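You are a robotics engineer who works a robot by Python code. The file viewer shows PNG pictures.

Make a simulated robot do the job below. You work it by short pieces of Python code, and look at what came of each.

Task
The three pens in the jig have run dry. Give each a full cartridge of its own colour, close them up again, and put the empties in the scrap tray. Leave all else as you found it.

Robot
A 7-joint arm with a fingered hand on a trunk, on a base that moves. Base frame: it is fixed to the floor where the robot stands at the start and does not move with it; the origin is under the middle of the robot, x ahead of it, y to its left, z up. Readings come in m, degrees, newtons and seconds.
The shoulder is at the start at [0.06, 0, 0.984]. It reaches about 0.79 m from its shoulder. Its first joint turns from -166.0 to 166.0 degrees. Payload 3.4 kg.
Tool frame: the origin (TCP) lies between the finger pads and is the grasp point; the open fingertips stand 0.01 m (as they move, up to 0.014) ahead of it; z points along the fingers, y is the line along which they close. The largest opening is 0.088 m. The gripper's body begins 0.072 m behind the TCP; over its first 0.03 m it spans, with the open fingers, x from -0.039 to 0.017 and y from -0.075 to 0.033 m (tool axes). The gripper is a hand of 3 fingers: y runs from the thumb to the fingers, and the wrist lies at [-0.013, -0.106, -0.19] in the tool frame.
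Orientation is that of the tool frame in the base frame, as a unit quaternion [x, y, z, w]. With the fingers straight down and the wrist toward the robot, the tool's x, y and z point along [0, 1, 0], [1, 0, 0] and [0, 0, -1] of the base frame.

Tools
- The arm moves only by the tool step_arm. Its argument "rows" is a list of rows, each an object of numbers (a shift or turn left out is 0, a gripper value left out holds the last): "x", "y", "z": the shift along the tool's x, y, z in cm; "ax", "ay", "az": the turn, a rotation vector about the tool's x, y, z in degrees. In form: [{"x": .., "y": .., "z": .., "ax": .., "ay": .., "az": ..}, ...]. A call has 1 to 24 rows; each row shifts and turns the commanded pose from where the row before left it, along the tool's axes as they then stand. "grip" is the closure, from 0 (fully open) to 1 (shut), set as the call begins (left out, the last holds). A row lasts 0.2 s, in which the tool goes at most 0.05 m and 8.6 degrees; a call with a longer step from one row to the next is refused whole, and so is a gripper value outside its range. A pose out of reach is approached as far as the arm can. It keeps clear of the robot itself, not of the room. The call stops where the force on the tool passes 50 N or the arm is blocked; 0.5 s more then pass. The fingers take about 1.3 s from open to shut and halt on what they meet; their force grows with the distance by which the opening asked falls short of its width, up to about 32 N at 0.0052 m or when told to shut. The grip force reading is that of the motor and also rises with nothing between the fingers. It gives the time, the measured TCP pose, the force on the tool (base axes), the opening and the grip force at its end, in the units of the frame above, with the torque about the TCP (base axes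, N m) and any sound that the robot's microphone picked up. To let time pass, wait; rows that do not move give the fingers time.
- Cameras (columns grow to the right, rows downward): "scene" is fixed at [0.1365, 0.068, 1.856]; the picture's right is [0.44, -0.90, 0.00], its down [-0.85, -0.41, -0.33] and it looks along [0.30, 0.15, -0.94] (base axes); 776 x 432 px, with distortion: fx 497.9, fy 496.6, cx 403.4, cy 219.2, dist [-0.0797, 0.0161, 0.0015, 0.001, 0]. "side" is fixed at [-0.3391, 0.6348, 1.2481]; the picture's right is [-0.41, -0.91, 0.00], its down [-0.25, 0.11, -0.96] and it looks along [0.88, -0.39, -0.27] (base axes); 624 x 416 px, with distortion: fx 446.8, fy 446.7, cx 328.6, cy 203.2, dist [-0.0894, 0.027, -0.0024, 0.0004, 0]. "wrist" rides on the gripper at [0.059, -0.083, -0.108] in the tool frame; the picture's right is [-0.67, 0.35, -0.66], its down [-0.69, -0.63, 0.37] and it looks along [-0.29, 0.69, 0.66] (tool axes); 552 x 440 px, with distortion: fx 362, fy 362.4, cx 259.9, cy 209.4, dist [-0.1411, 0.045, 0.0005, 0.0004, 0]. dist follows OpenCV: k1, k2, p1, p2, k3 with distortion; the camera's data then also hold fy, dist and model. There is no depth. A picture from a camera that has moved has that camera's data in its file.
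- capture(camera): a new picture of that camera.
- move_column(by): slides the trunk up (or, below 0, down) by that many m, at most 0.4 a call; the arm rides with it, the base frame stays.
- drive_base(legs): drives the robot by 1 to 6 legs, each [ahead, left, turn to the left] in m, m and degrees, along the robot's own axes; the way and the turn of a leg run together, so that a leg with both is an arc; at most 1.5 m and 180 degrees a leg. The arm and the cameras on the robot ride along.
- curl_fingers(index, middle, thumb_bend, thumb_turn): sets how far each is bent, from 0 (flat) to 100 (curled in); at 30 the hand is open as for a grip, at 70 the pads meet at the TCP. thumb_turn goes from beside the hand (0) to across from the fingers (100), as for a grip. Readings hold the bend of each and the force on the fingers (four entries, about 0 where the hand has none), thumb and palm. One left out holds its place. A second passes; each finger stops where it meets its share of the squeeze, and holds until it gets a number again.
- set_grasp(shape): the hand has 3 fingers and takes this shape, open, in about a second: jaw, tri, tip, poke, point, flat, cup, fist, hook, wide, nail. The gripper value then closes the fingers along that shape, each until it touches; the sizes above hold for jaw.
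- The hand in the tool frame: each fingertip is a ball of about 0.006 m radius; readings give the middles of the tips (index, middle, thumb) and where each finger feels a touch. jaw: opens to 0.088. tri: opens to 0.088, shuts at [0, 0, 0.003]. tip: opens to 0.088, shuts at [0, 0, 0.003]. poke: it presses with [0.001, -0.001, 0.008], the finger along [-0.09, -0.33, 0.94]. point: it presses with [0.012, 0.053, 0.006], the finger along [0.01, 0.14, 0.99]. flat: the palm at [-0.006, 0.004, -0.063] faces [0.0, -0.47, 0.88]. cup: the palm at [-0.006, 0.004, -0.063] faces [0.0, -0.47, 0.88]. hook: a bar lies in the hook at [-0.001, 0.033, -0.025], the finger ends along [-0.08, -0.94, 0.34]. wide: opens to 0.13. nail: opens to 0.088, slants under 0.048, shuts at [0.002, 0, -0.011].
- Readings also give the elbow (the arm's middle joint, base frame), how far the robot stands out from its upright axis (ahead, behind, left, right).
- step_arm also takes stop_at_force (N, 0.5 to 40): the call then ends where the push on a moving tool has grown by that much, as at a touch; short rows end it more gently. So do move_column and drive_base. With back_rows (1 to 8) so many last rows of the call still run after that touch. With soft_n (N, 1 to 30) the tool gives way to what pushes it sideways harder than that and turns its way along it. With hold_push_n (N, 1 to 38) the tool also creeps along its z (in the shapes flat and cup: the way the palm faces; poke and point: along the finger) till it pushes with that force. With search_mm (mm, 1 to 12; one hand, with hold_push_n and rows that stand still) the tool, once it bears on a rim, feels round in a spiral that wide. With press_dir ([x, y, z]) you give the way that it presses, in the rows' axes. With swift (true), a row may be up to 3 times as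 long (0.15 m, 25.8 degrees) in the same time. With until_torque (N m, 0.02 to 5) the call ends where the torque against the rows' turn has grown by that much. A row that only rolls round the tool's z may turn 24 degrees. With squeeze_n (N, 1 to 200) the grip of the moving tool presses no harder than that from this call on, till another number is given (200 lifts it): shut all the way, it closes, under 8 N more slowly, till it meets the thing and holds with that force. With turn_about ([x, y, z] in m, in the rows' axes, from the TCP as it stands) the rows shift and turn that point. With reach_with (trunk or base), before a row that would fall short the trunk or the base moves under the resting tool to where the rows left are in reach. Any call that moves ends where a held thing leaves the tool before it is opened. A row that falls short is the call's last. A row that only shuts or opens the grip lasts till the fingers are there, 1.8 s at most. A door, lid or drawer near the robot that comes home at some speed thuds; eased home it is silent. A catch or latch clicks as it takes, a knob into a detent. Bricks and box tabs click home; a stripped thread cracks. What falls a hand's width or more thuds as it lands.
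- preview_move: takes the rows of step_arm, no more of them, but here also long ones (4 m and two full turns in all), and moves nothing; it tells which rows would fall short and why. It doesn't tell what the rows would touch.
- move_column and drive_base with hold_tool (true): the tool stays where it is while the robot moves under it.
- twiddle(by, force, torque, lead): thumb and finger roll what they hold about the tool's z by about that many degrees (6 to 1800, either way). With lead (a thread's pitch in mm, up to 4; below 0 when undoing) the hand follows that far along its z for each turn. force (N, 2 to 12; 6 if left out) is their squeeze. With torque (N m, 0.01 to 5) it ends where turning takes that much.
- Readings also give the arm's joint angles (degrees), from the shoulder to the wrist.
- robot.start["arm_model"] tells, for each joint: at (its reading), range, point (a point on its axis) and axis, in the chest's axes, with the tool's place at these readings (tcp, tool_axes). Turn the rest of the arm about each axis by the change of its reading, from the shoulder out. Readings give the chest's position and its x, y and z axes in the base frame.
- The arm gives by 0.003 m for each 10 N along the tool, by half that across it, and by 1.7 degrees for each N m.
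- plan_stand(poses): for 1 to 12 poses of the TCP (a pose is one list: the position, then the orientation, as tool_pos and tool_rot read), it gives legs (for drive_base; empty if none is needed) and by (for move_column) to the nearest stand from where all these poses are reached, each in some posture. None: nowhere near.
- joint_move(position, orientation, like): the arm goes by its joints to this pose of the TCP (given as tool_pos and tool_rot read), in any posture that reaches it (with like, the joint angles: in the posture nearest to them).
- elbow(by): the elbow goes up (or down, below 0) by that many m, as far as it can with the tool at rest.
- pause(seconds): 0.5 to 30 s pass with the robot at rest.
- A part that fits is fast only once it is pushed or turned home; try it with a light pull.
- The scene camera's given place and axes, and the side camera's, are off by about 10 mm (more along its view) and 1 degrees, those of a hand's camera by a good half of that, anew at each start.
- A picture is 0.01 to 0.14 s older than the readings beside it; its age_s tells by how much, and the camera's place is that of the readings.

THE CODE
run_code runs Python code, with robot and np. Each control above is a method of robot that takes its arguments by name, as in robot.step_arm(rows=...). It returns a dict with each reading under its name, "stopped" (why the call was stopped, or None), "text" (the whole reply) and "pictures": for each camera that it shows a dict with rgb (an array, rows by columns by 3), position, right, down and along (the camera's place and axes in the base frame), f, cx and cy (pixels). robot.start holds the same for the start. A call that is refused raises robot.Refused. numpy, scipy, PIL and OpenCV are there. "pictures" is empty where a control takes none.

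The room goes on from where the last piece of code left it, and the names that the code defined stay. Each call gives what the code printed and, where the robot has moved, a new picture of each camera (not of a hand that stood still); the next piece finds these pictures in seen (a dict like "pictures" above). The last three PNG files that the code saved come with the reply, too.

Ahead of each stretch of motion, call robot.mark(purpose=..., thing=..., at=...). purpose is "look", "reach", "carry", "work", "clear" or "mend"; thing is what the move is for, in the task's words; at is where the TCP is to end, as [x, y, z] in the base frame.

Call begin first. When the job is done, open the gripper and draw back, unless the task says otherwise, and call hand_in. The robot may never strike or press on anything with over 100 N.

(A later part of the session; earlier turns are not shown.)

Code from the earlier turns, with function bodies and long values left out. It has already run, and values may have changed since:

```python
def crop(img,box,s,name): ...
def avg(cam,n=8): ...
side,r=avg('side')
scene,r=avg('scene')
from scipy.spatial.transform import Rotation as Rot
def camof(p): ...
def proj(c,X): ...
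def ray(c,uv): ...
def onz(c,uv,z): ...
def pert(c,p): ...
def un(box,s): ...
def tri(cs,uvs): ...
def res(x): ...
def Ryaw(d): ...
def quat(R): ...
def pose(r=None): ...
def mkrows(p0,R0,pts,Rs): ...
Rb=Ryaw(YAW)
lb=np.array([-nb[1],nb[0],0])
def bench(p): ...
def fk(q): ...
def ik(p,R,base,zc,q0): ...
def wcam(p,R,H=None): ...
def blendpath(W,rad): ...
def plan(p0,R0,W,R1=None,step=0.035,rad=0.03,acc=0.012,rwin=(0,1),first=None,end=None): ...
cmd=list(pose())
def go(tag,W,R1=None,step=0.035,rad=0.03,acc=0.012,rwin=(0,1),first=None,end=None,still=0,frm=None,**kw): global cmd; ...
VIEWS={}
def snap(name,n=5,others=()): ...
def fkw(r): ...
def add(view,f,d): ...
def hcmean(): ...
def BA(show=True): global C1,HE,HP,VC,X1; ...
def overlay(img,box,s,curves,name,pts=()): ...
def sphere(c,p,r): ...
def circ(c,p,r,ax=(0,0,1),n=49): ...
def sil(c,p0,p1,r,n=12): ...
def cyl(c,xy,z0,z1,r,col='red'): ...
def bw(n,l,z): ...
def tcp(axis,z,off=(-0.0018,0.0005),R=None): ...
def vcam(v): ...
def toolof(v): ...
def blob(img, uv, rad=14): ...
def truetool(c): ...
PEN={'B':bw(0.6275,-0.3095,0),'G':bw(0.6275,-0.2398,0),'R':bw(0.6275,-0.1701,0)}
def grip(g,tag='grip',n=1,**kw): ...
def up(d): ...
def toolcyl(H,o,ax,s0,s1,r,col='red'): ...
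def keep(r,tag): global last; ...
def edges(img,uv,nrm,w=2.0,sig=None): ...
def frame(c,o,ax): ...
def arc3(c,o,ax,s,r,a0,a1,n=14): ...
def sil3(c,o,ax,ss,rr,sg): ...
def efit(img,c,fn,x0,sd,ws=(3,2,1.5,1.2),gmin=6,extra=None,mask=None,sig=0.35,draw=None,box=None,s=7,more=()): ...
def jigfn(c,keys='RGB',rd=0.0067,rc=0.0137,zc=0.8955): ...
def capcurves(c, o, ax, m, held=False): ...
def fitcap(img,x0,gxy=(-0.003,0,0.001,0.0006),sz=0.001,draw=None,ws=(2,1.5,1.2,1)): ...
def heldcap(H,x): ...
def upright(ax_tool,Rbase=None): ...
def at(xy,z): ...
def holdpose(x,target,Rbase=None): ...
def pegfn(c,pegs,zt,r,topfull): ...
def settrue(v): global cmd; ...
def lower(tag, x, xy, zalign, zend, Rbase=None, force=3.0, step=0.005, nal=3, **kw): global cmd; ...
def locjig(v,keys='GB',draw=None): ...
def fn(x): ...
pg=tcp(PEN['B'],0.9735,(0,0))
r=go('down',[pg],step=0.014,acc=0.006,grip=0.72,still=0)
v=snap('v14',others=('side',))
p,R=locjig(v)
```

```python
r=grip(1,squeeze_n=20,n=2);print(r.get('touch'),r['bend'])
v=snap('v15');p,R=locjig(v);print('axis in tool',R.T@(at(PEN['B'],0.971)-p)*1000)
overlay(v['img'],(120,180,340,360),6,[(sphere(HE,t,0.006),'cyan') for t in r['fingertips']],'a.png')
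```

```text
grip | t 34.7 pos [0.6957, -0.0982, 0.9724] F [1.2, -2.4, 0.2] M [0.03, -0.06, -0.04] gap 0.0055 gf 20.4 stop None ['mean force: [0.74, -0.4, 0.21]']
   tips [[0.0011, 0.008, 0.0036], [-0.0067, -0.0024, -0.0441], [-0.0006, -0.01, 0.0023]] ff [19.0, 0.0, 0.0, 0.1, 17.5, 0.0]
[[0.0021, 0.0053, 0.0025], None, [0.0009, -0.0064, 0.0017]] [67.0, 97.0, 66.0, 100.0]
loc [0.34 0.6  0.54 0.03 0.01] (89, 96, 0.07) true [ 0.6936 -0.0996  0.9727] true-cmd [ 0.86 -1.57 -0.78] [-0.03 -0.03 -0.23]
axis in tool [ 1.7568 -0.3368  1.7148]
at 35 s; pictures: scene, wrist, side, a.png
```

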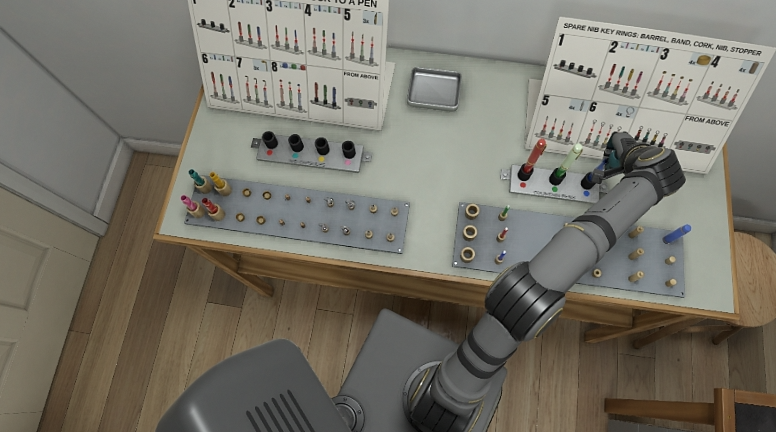

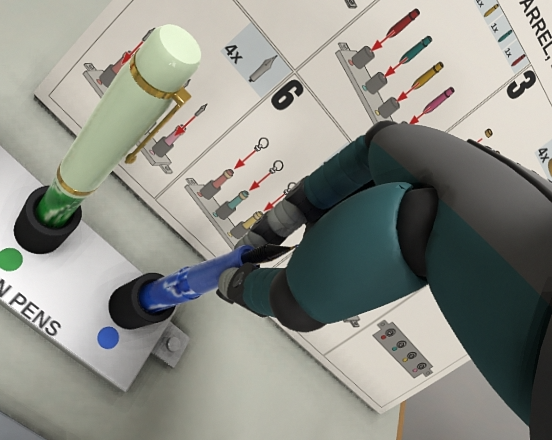

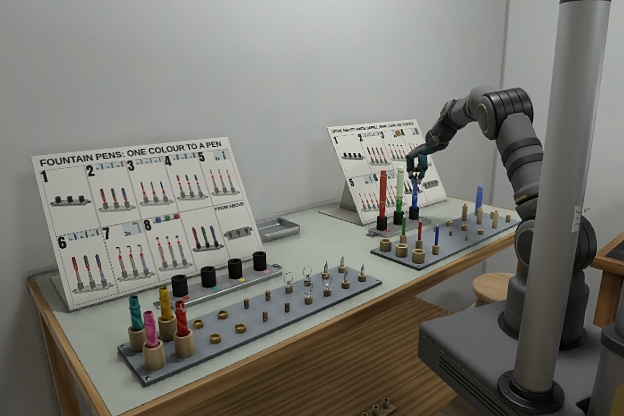

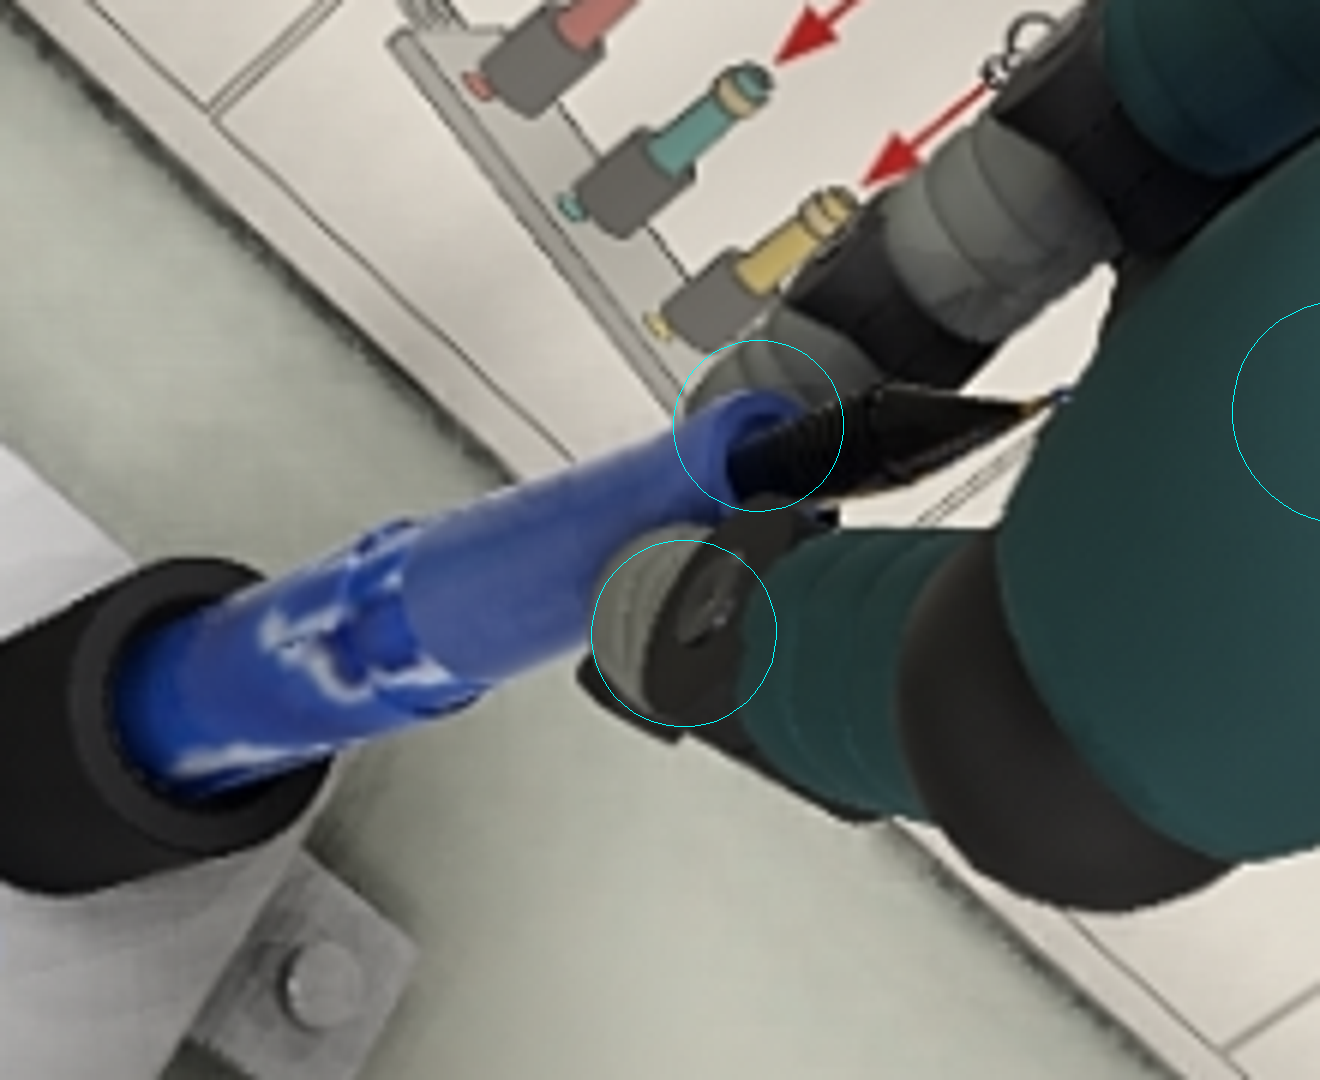

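```python
robot.mark(purpose='work',thing="blue pen's grip section",at=up(0.012).tolist())
p0,R0=cmd
pts=[p0+lb*0.001+[0,0,0.002]]+[p0+lb*0.001+[0,0,z] for z in(0.005,0.008,0.011)]
r=keep(robot.step_arm(rows=mkrows(p0,R0,pts,[R0]*4),stop_at_force=18),'pull');cmd=[pts[-1],R0]
print(r['fingertips'],r['finger forces'],r.get('touch'))
v=snap('v16',others=('side',));p,R=locjig(v);print('axis in tool',R.T@(at(PEN['B'],0.971)-p)*1000)
crop(v['img'],(110,200,320,350),7,'a.png')
```

```text
pull | t 36.0 pos [0.6944, -0.0988, 0.9753] F [1.4, -2.7, -14.6] M [0.0, -0.04, -0.01] gap 0.005 gf 19.9 stop None []
[[0.0005, 0.0076, 0.004], [-0.0069, -0.0019, -0.0489], [-0.0006, -0.01, 0.0023]] [16.6, 0.1, 0.0, 0.0, 15.9, 0.0] [[0.0013, 0.0051, 0.0033], None, [0.001, -0.0062, 0.0025]]
loc [ 0.37  1.44 -0.25  0.01  0.01] (89, 96, 0.07) true [ 0.6937 -0.0999  0.9764] true-cmd [ 1.28 -2.81 -8.13] [ 0.05  0.33 -0.23]
axis in tool [ 2.0506 -0.3212  5.3736]
at 36 s; pictures: scene, wrist, side, a.png
```

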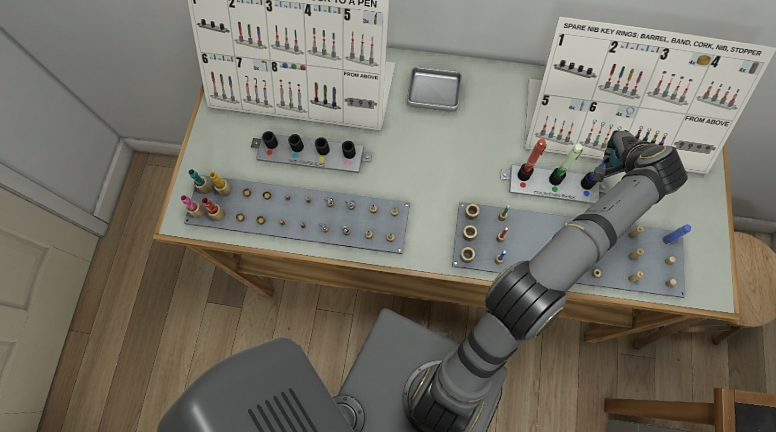

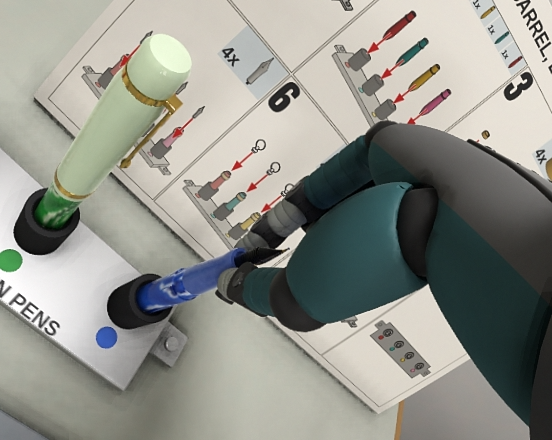

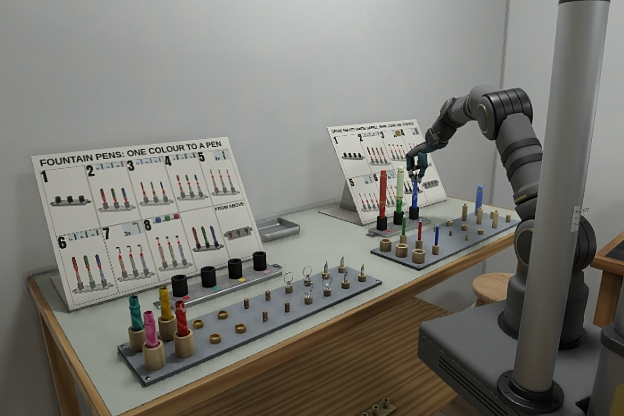

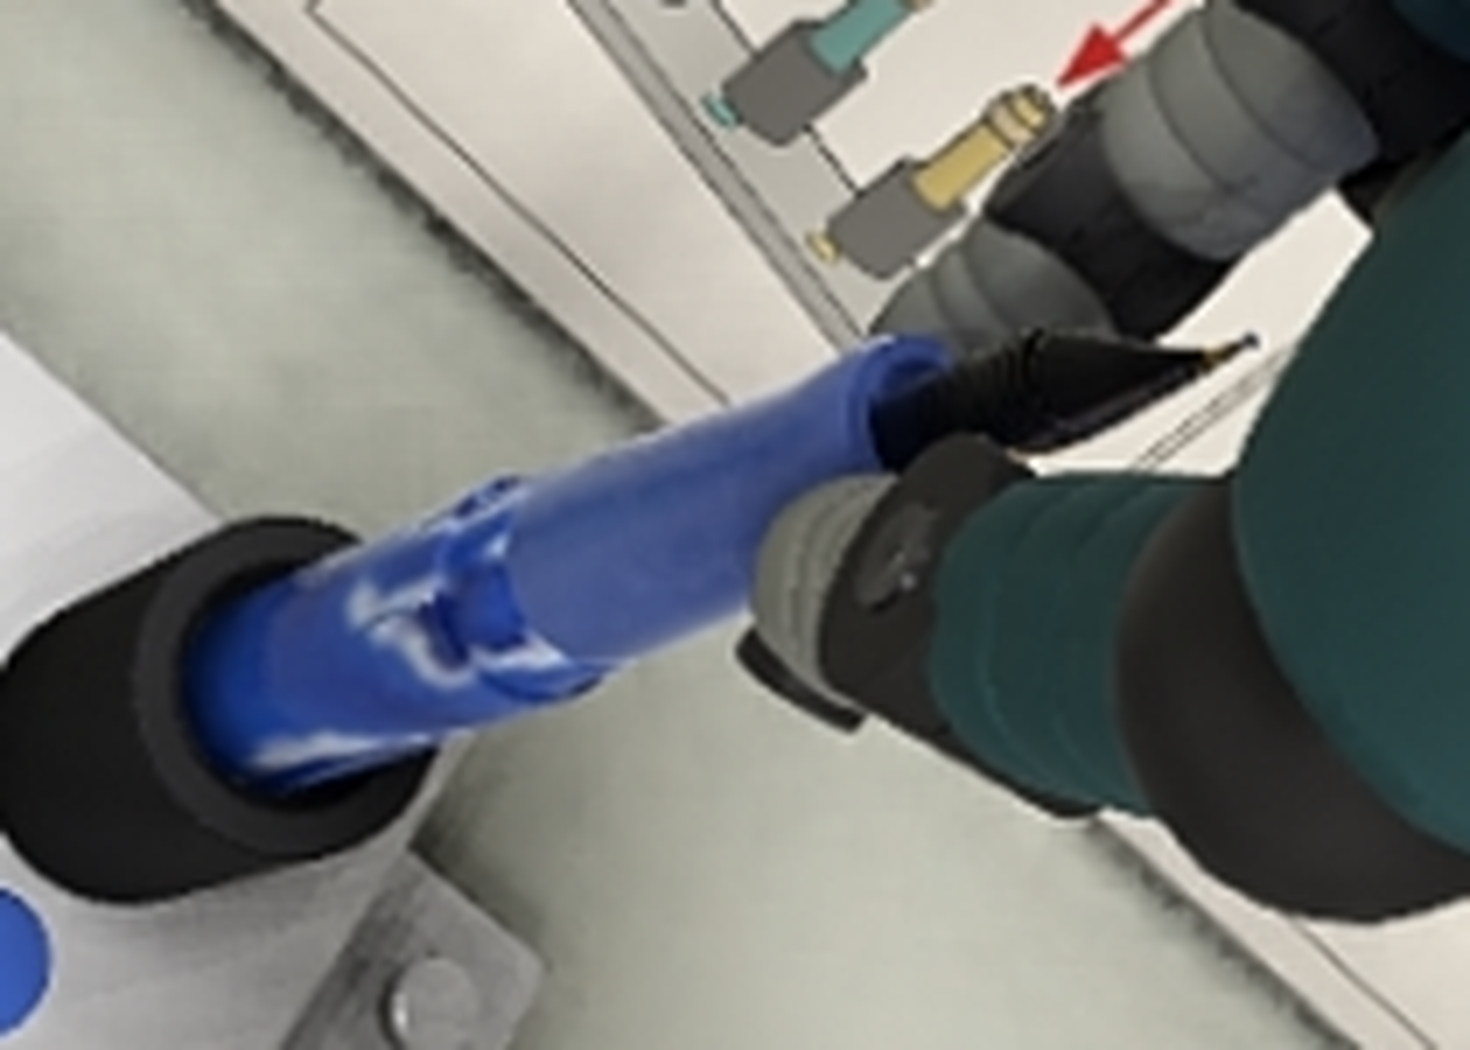

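```python
sc=np.mean([scene.astype(float),VIEWS['v2']['scene'].astype(float),VIEWS['v3']['scene'].astype(float)],0).astype(np.uint8)
sd_=np.mean([side.astype(float)]+[VIEWS[k]['side'].astype(float) for k in('v2','v3','v5','v6','v9')],0).astype(np.uint8)
crop(sc,(262,0,390,66),12,'a.png')
crop(sd_,(125,145,250,210),12,'b.png')
crop(sd_,(115,280,205,375),12,'c.png')
```

```text
at 36 s; pictures: a.png, b.png, c.png
```

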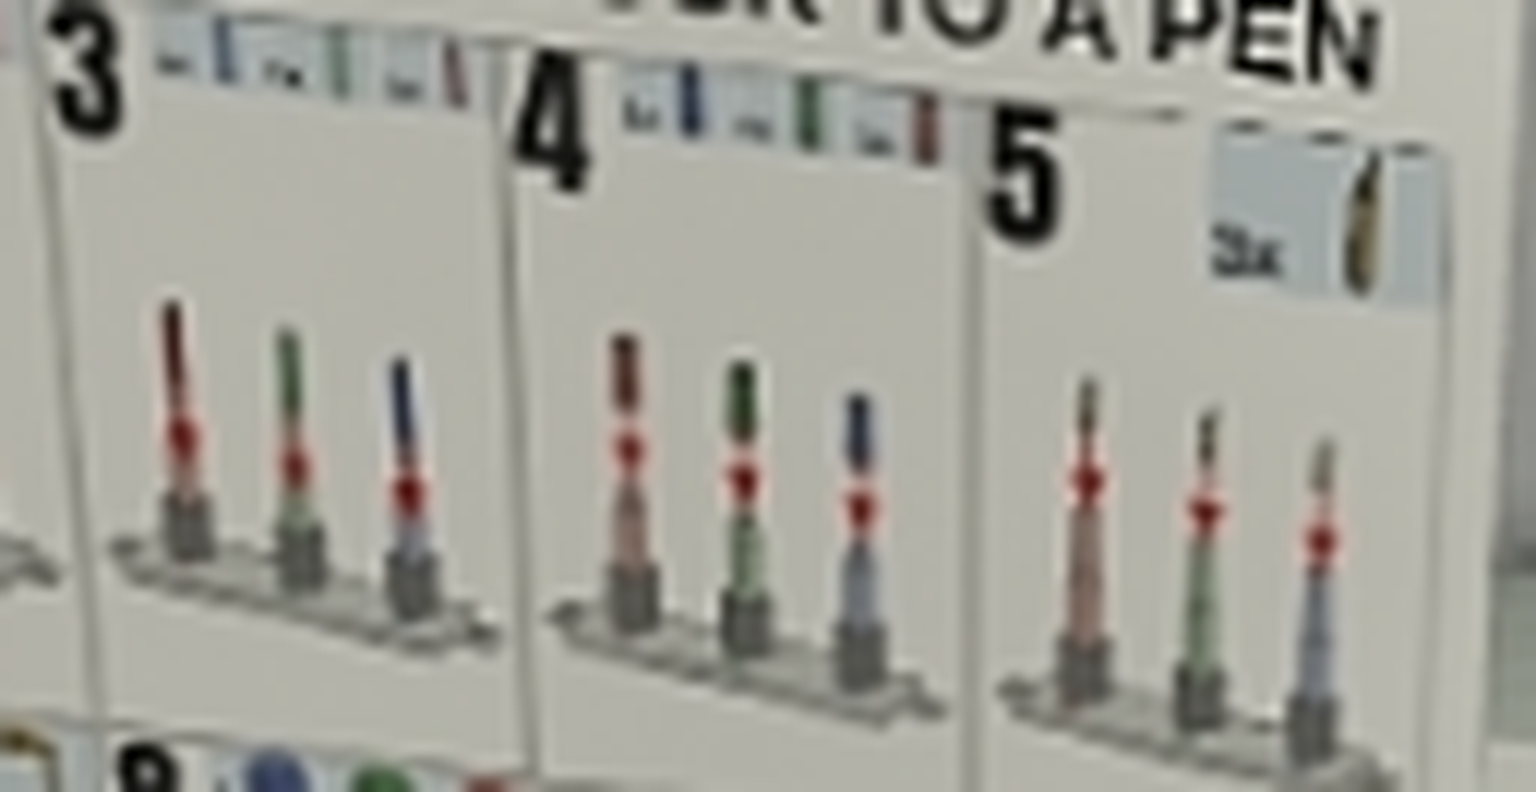

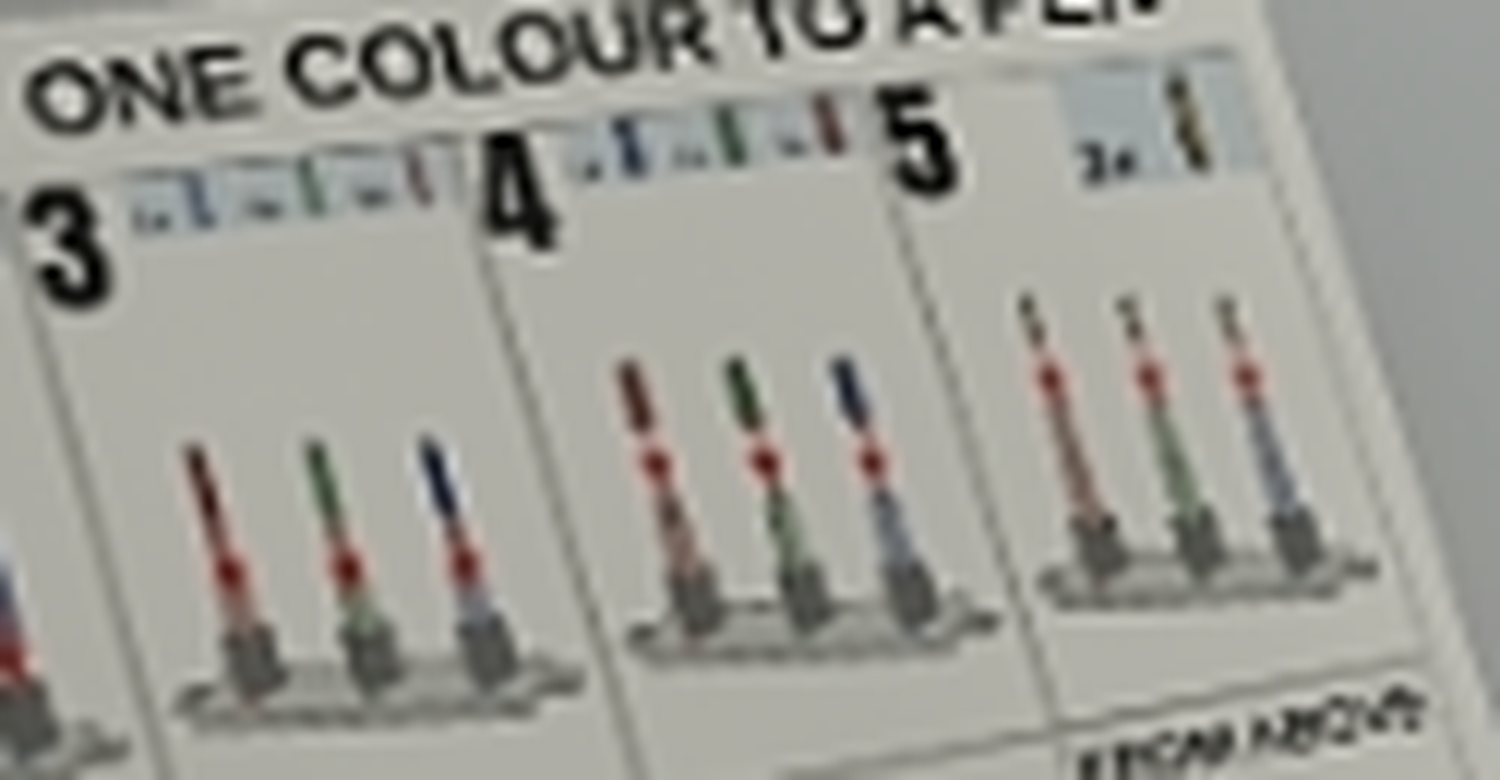

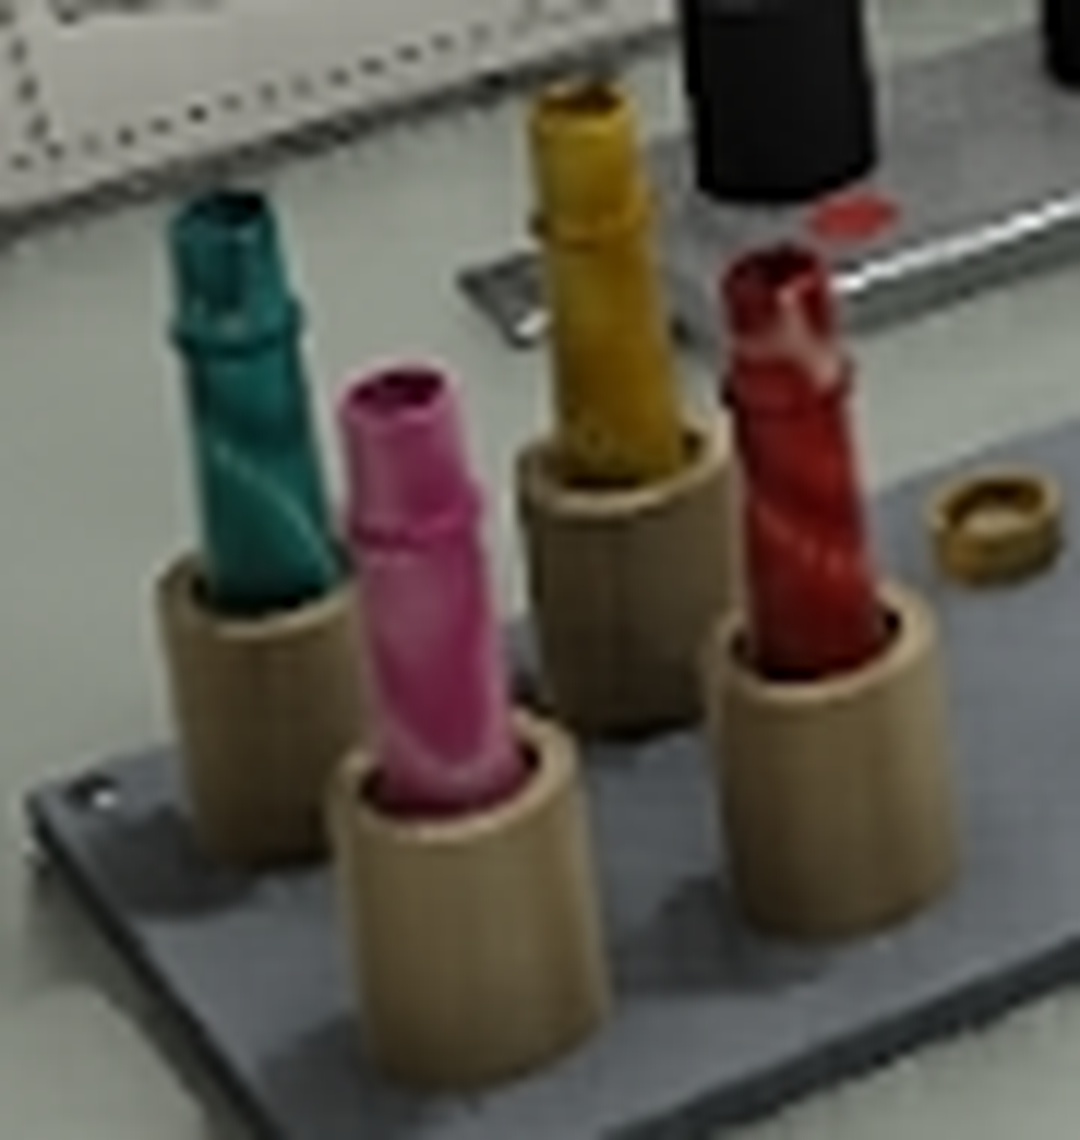

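```python
def twist_rows(p0,R0,center,degs,dzs):
    pts=[];Rs=[]
    for a,dz in zip(degs,dzs):
        Q=Rot.from_euler('z',a,degrees=True).as_matrix();pts.append(center+Q@(p0-center)+[0,0,dz]);Rs.append(Q@R0)
    return pts,Rs
robot.mark(purpose='work',thing="blue pen's grip section",at=up(-0.006).tolist())
p0,R0=cmd
pts,Rs=twist_rows(p0,R0,p0+R0@[0.001,0,0],[0,2,5,8,11,14,17,20],[-0.004,-0.007]+[-0.007]*6)
r=keep(robot.step_arm(rows=mkrows(p0,R0,pts,Rs)+[dict(x=0)]*2,until_torque=0.12),'twist');cmd=[pts[-1],Rs[-1]]
print(r['text'])
v=snap('v17',others=('side',));p,R=locjig(v);print('axis in tool',R.T@(at(PEN['B'],0.971)-p)*1000)
c=v['true'];nibtip=at(PEN['B'],1.001)-lb*0.0024
overlay(v['img'],(110,200,320,350),7,[(circ(c,at(PEN['B'],0.9765),.006),'red'),(circ(c,at(PEN['B'],0.941),.0066),'red')],'a.png',[(proj(c,nibtip)[0],'lime')])
```

```text
twist | t 38.0 pos [0.6957, -0.0983, 0.9749] F [4.4, -3.1, -2.7] M [-0.01, -0.07, -0.01] gap 0.0051 gf 20.3 stop None ['mean force: [3.62, -3.8, -2.04]']
clock: 38.0
tool_pos: [0.6957, -0.0983, 0.9749]
tool_rot: [0.439, 0.898, -0.002, 0.0]
wrist_force: [4.4, -3.1, -2.7]
mean force: [3.62, -3.8, -2.04]
moment: [-0.01, -0.07, -0.01]
finger_gap: 0.0051
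grasp_force: 20.3
shape: tip
bend: [67.0, 100.0, 66.0, 100.0]
finger forces: [19.5, 0.0, 0.0, 0.0, 17.6, 0.0]
fingertips: [[0.0007, 0.008, 0.0025], [-0.0069, -0.0019, -0.0489], [0.0011, -0.0098, 0.0014]]
touch: [[0.0013, 0.0053, 0.0029], -, [0.0018, -0.0057, 0.0025]]
joint angles: [12.6, 40.3, -14.1, 56.0, 43.6, 69.2, -70.1]
elbow: [0.3305, -0.0486, 1.1588]
joints allow a turn about the tool's z of: [130.0, -20.0]
trunk travel left (down, up): [-0.457, 0.133]
robot x, y, heading: [0.0864, 0.0006, 0.1]
stands out: [0.65, 0.246, 0.238, 0.238]
chest position: [0.0855, -0.0006, 0.9845]
chest axes: [[1.0, 0.0018, -0.0008], [-0.0018, 1.0, 0.0003], [0.0008, -0.0003, 1.0]]
loc [ 0.78  0.74 -0.84  0.02  0.01] (96, 96, 0.07) true [ 0.6945 -0.0999  0.9747] true-cmd [ 1.77 -2.95 -2.83] [-0.11  0.09 -0.22]
axis in tool [ 2.5314 -0.2489  3.6696]
at 38 s; pictures: scene, wrist, side, a.png
```

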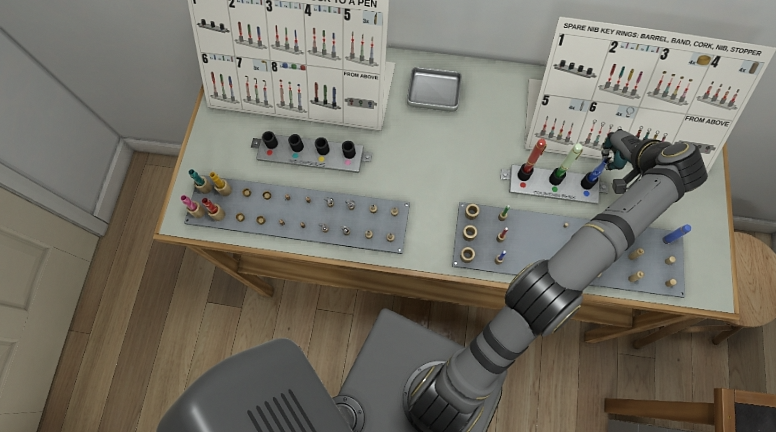

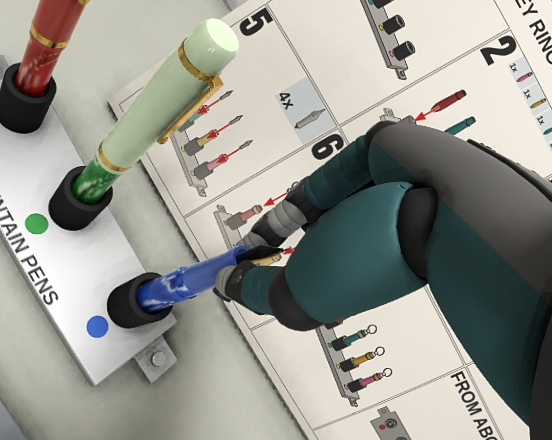

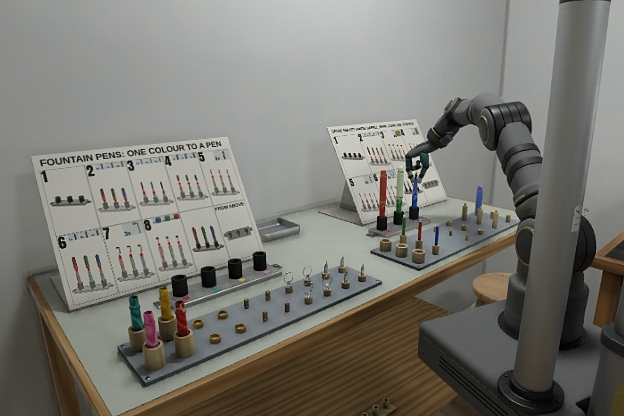

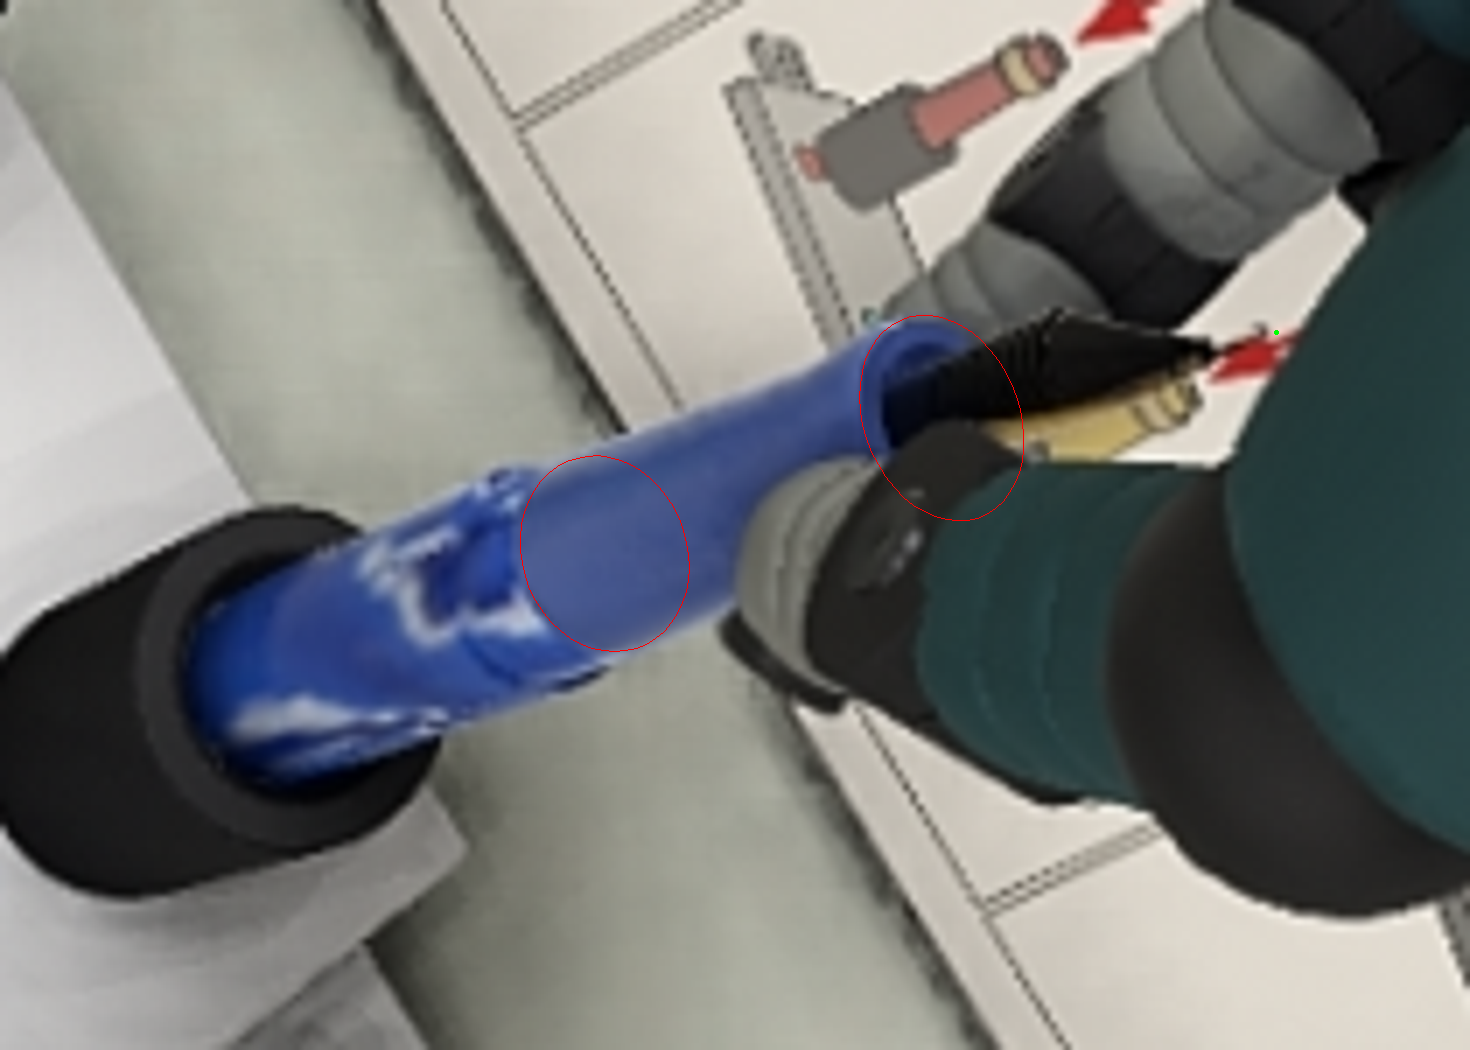

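```python
def gam(im,g=0.55): return (255*(im/255.)**g).astype(np.uint8)
ims=[gam(VIEWS[k]['img'][232:276,226:304]) for k in('v15','v16','v17')]
crop(np.vstack(ims),(0,0,78,132),11,'a.png')
tip16=un((110,200),7)(1253,340);q=onz(VIEWS['v16']['true'],[tip16],1.001)[0];print(Rb.T@(q-at(PEN['B'],1.001))*1000)
for a in(0,10,20):
    qq=at(PEN['B'],0)+Rot.from_euler('z',a,degrees=True).apply(nibtip-at(PEN['B'],0))+(q-nibtip)
    print(a,(proj(VIEWS['v17']['true'],qq)[0]+.5-[226,232-88])*11)
```

```text
[-1.8848 -0.5248  0.    ]
0 [ 713.1857 1131.4394]
10 [ 719.0719 1124.7458]
20 [ 723.6272 1116.3352]
at 38 s; pictures: a.png
```

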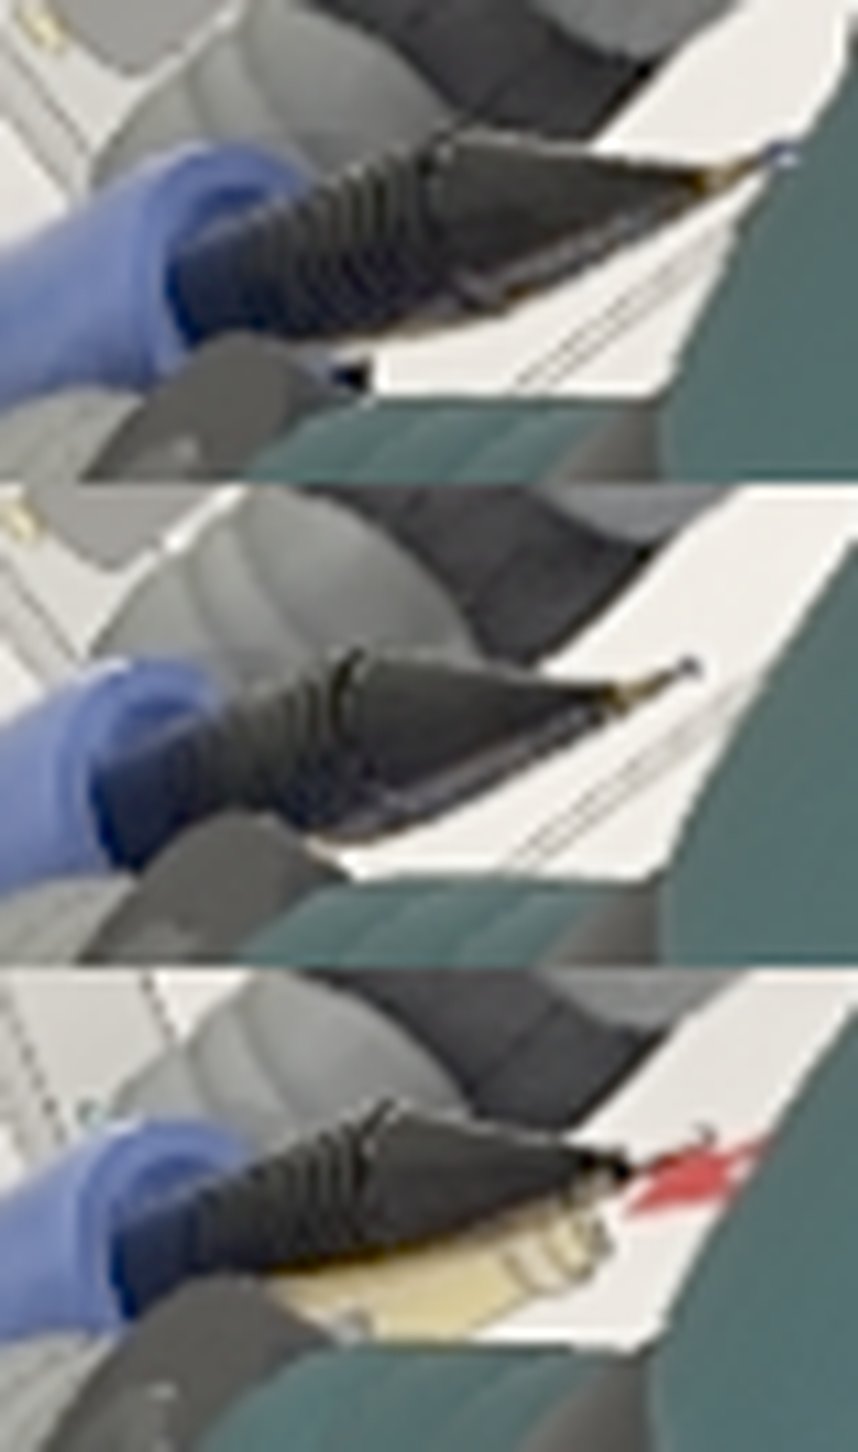

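```python
robot.mark(purpose='mend',thing="blue pen's grip section",at=at(pg,0.968).tolist())
r=grip(0.76,'open')
Rs4=Rb@Rot.from_euler('y',0,degrees=True).as_matrix()
Rt4=upright([np.tan(np.radians(4)),0,-1])
pg=at(PEN['B'],0.9655)-Rt4@[0.0003,0,0.0025]
cmd[0]=cmd[0]+[0,-0.0012,0]
r=go('regrip',[pg],Rt4,step=0.004,acc=0.004);print(r['bend'],r['fingertips'],r['finger forces'])
v=snap('v18');p,R=locjig(v);print('axis in tool',R.T@(at(PEN['B'],0.9655)-p)*1000)
overlay(v['img'],(120,180,340,360),6,[(sphere(HE,t,0.006),'cyan') for t in r['fingertips']],'a.png')
```

```text
open | t 40.0 pos [0.6953, -0.0974, 0.9747] F [0.2, 0.5, 0.7] M [0.01, 0.01, 0.02] gap 0.0229 gf 0.0 stop None ['mean force: [0.98, -0.54, -0.27]']
   tips [[0.0001, 0.0169, 0.0033], [-0.0072, -0.0029, -0.0421], [0.0009, -0.0174, 0.0015]] ff [0.0, 0.0, 0.0, 0.0, 0.0, 0.0]
regrip | t 41.1 pos [0.6949, -0.0965, 0.9668] F [0.0, -0.6, -0.4] M [0.01, 0.0, -0.01] gap 0.0225 gf 0.2 stop None []
   rows 3 err mm [ 2.   2.  -1.2] rot err [ 0.07  0.2  -0.12] q [7.4, 34.2, -18.1, 68.1, 42.6, 56.8, -53.7]
[60.0, 93.0, 60.0, 100.0] [[-0.0007, 0.0161, 0.0034], [-0.0071, -0.0032, -0.04], [0.0009, -0.0174, 0.0015]] [0.0, 0.0, 0.0, 0.1, 0.0, 0.0]
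loc [ 1.03  0.5  -0.41  0.03  0.  ] (96, 96, 0.07) true [ 0.6926 -0.098   0.9675] true-cmd [-0.28  0.49 -0.47] [-0.   -0.01  0.  ]
axis in tool [-0.2188  0.1077  1.989 ]
at 41 s; pictures: scene, wrist, side, a.png
```

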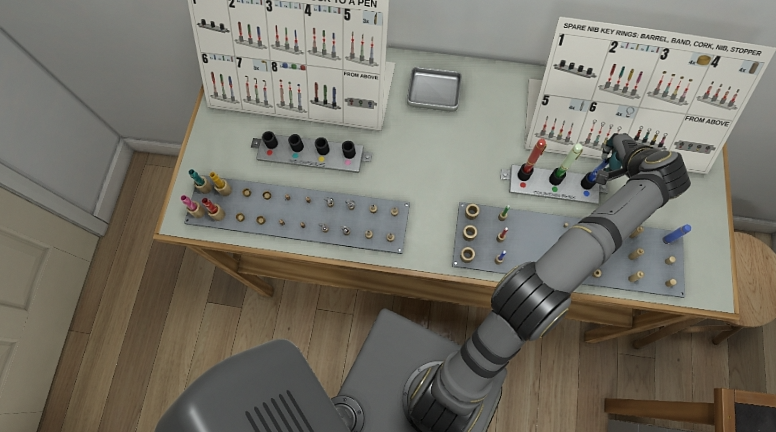

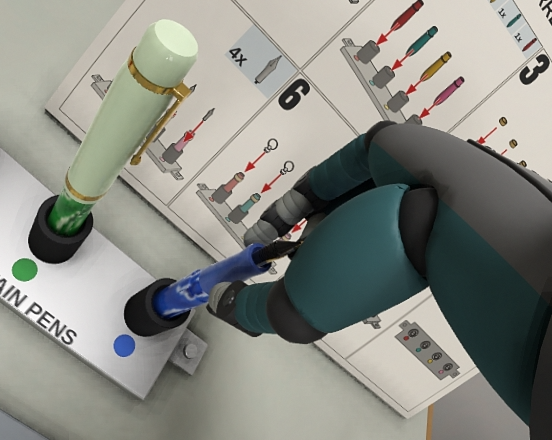

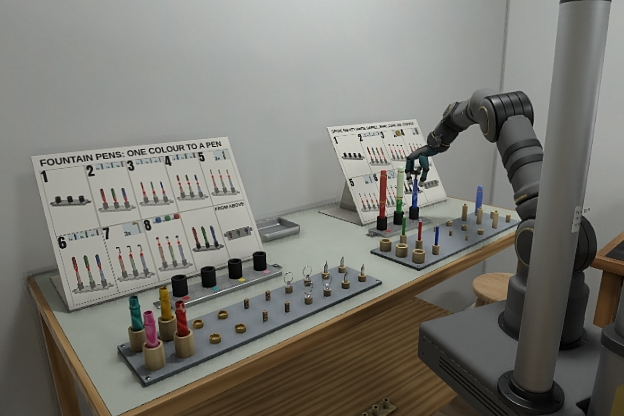

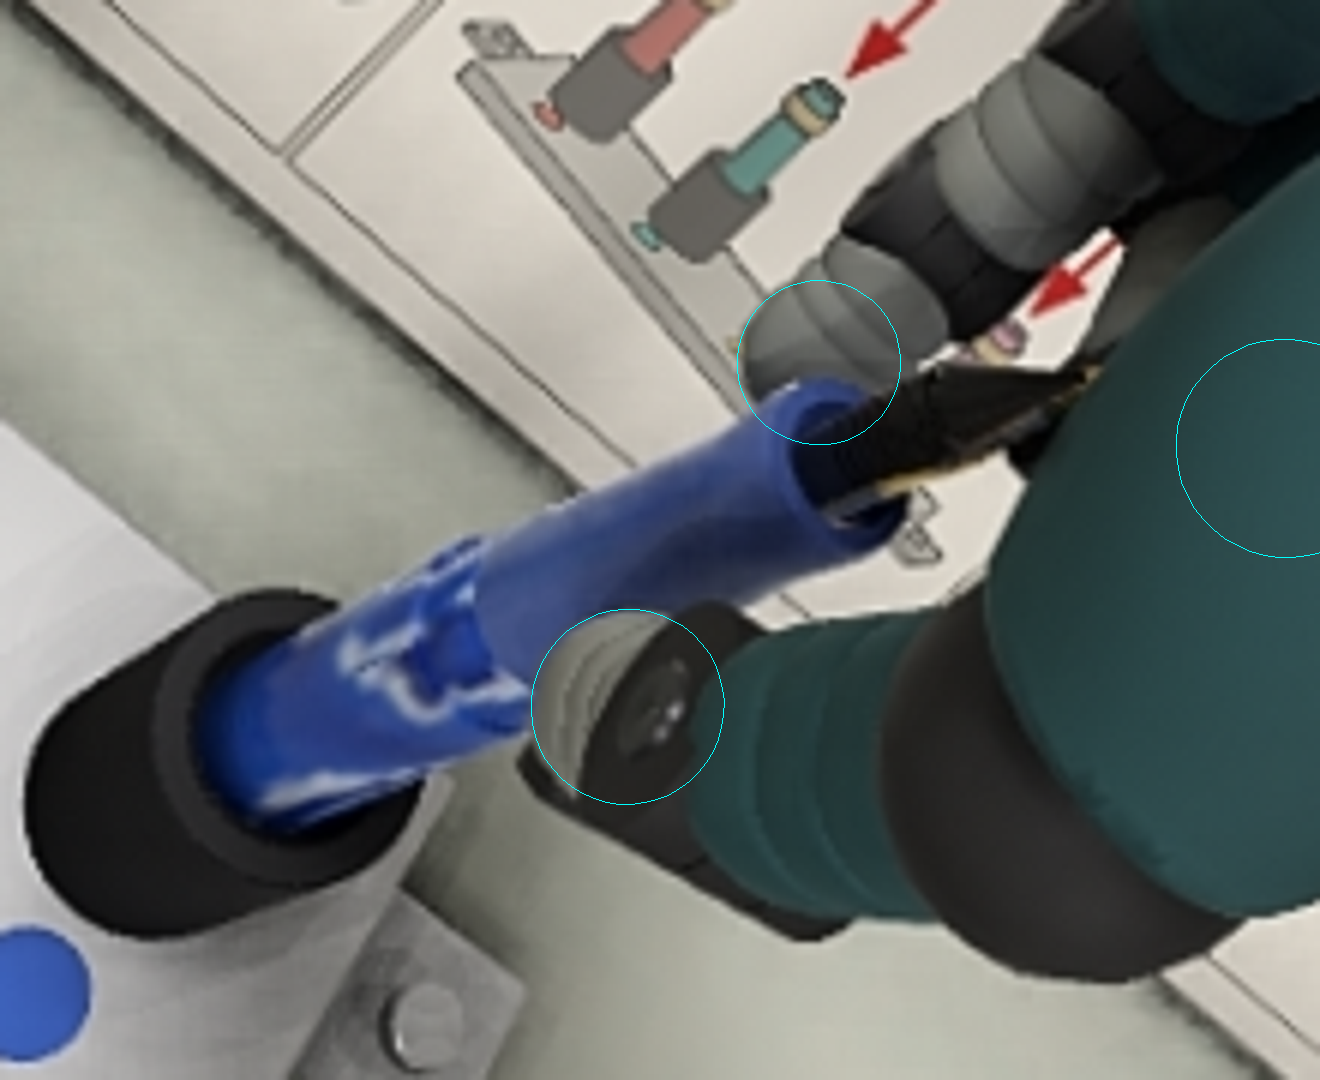

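```python
r=grip(1,squeeze_n=30,n=2);print(r.get('touch'),r['bend'])
v=snap('v19');p,R=locjig(v);a_=R.T@(at(PEN['B'],0.9655)-p)*1000;print('axis in tool',a_)
if abs(a_[0])<1.8 and min(r['finger forces'][0],r['finger forces'][4])>12:
    robot.mark(purpose='work',thing="blue pen's grip section",at=up(0.02).tolist())
    r=go('pull',[up(0.019)],step=0.004,acc=0.004,end=0.002,stop_at_force=24)
    print(r['fingertips'],r['finger forces'],r.get('touch'))
    v=snap('v20',others=('side',));p,R=locjig(v);print('axis in tool',R.T@(at(PEN['B'],0.9655)-p)*1000)
crop(v['img'],(110,200,320,350),7,'a.png')
```

```text
grip | t 42.7 pos [0.6934, -0.0965, 0.9673] F [-0.9, 0.6, -0.5] M [0.04, -0.02, -0.02] gap 0.0071 gf 29.9 stop None ['mean force: [-0.78, 0.56, 0.1]']
   tips [[0.0006, 0.0078, 0.003], [-0.0074, -0.003, -0.0461], [0.0012, -0.0094, 0.0017]] ff [26.4, 0.0, 0.0, 0.0, 27.6, 0.0]
[[0.0013, 0.0062, 0.0028], None, [-0.0001, -0.0061, 0.0029]] [69.0, 98.0, 67.0, 100.0]
loc [ 1.02  0.42 -0.42  0.03  0.  ] (96, 96, 0.08) true [ 0.6923 -0.0974  0.9675] true-cmd [-0.61  1.08 -0.43] [-0.09 -0.07  0.11]
axis in tool [-0.8844  0.2424  1.9837]
pull | t 44.5 pos [0.6951, -0.0964, 0.9848] F [2.4, 0.4, -0.8] M [0.0, 0.0, -0.02] gap 0.0071 gf 13.6 stop None ['heard: pop']
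   rows 6 err mm [ 2.2  2.1 -2.2] rot err [0.07 0.19 0.04] q [7.4, 33.9, -18.5, 65.1, 41.6, 59.5, -51.7]
[[0.0088, 0.0071, 0.0036], [-0.0069, -0.0018, -0.0494], [-0.0018, -0.0072, 0.0011]] [10.0, 0.0, 0.1, 0.0, 10.1, 0.1] [[0.006, 0.0055, 0.003], None, [-0.002, -0.0028, 0.0013]]
loc [ 0.58  1.34 -0.41  0.01  0.01] (96, 96, 0.06) true [ 0.693  -0.0981  0.9857] true-cmd [ 0.08  0.41 -1.27] [ 0.13 -0.04  0.12]
axis in tool [-1.3344 -0.2279 20.1542]
at 45 s; pictures: scene, wrist, side, a.png
```

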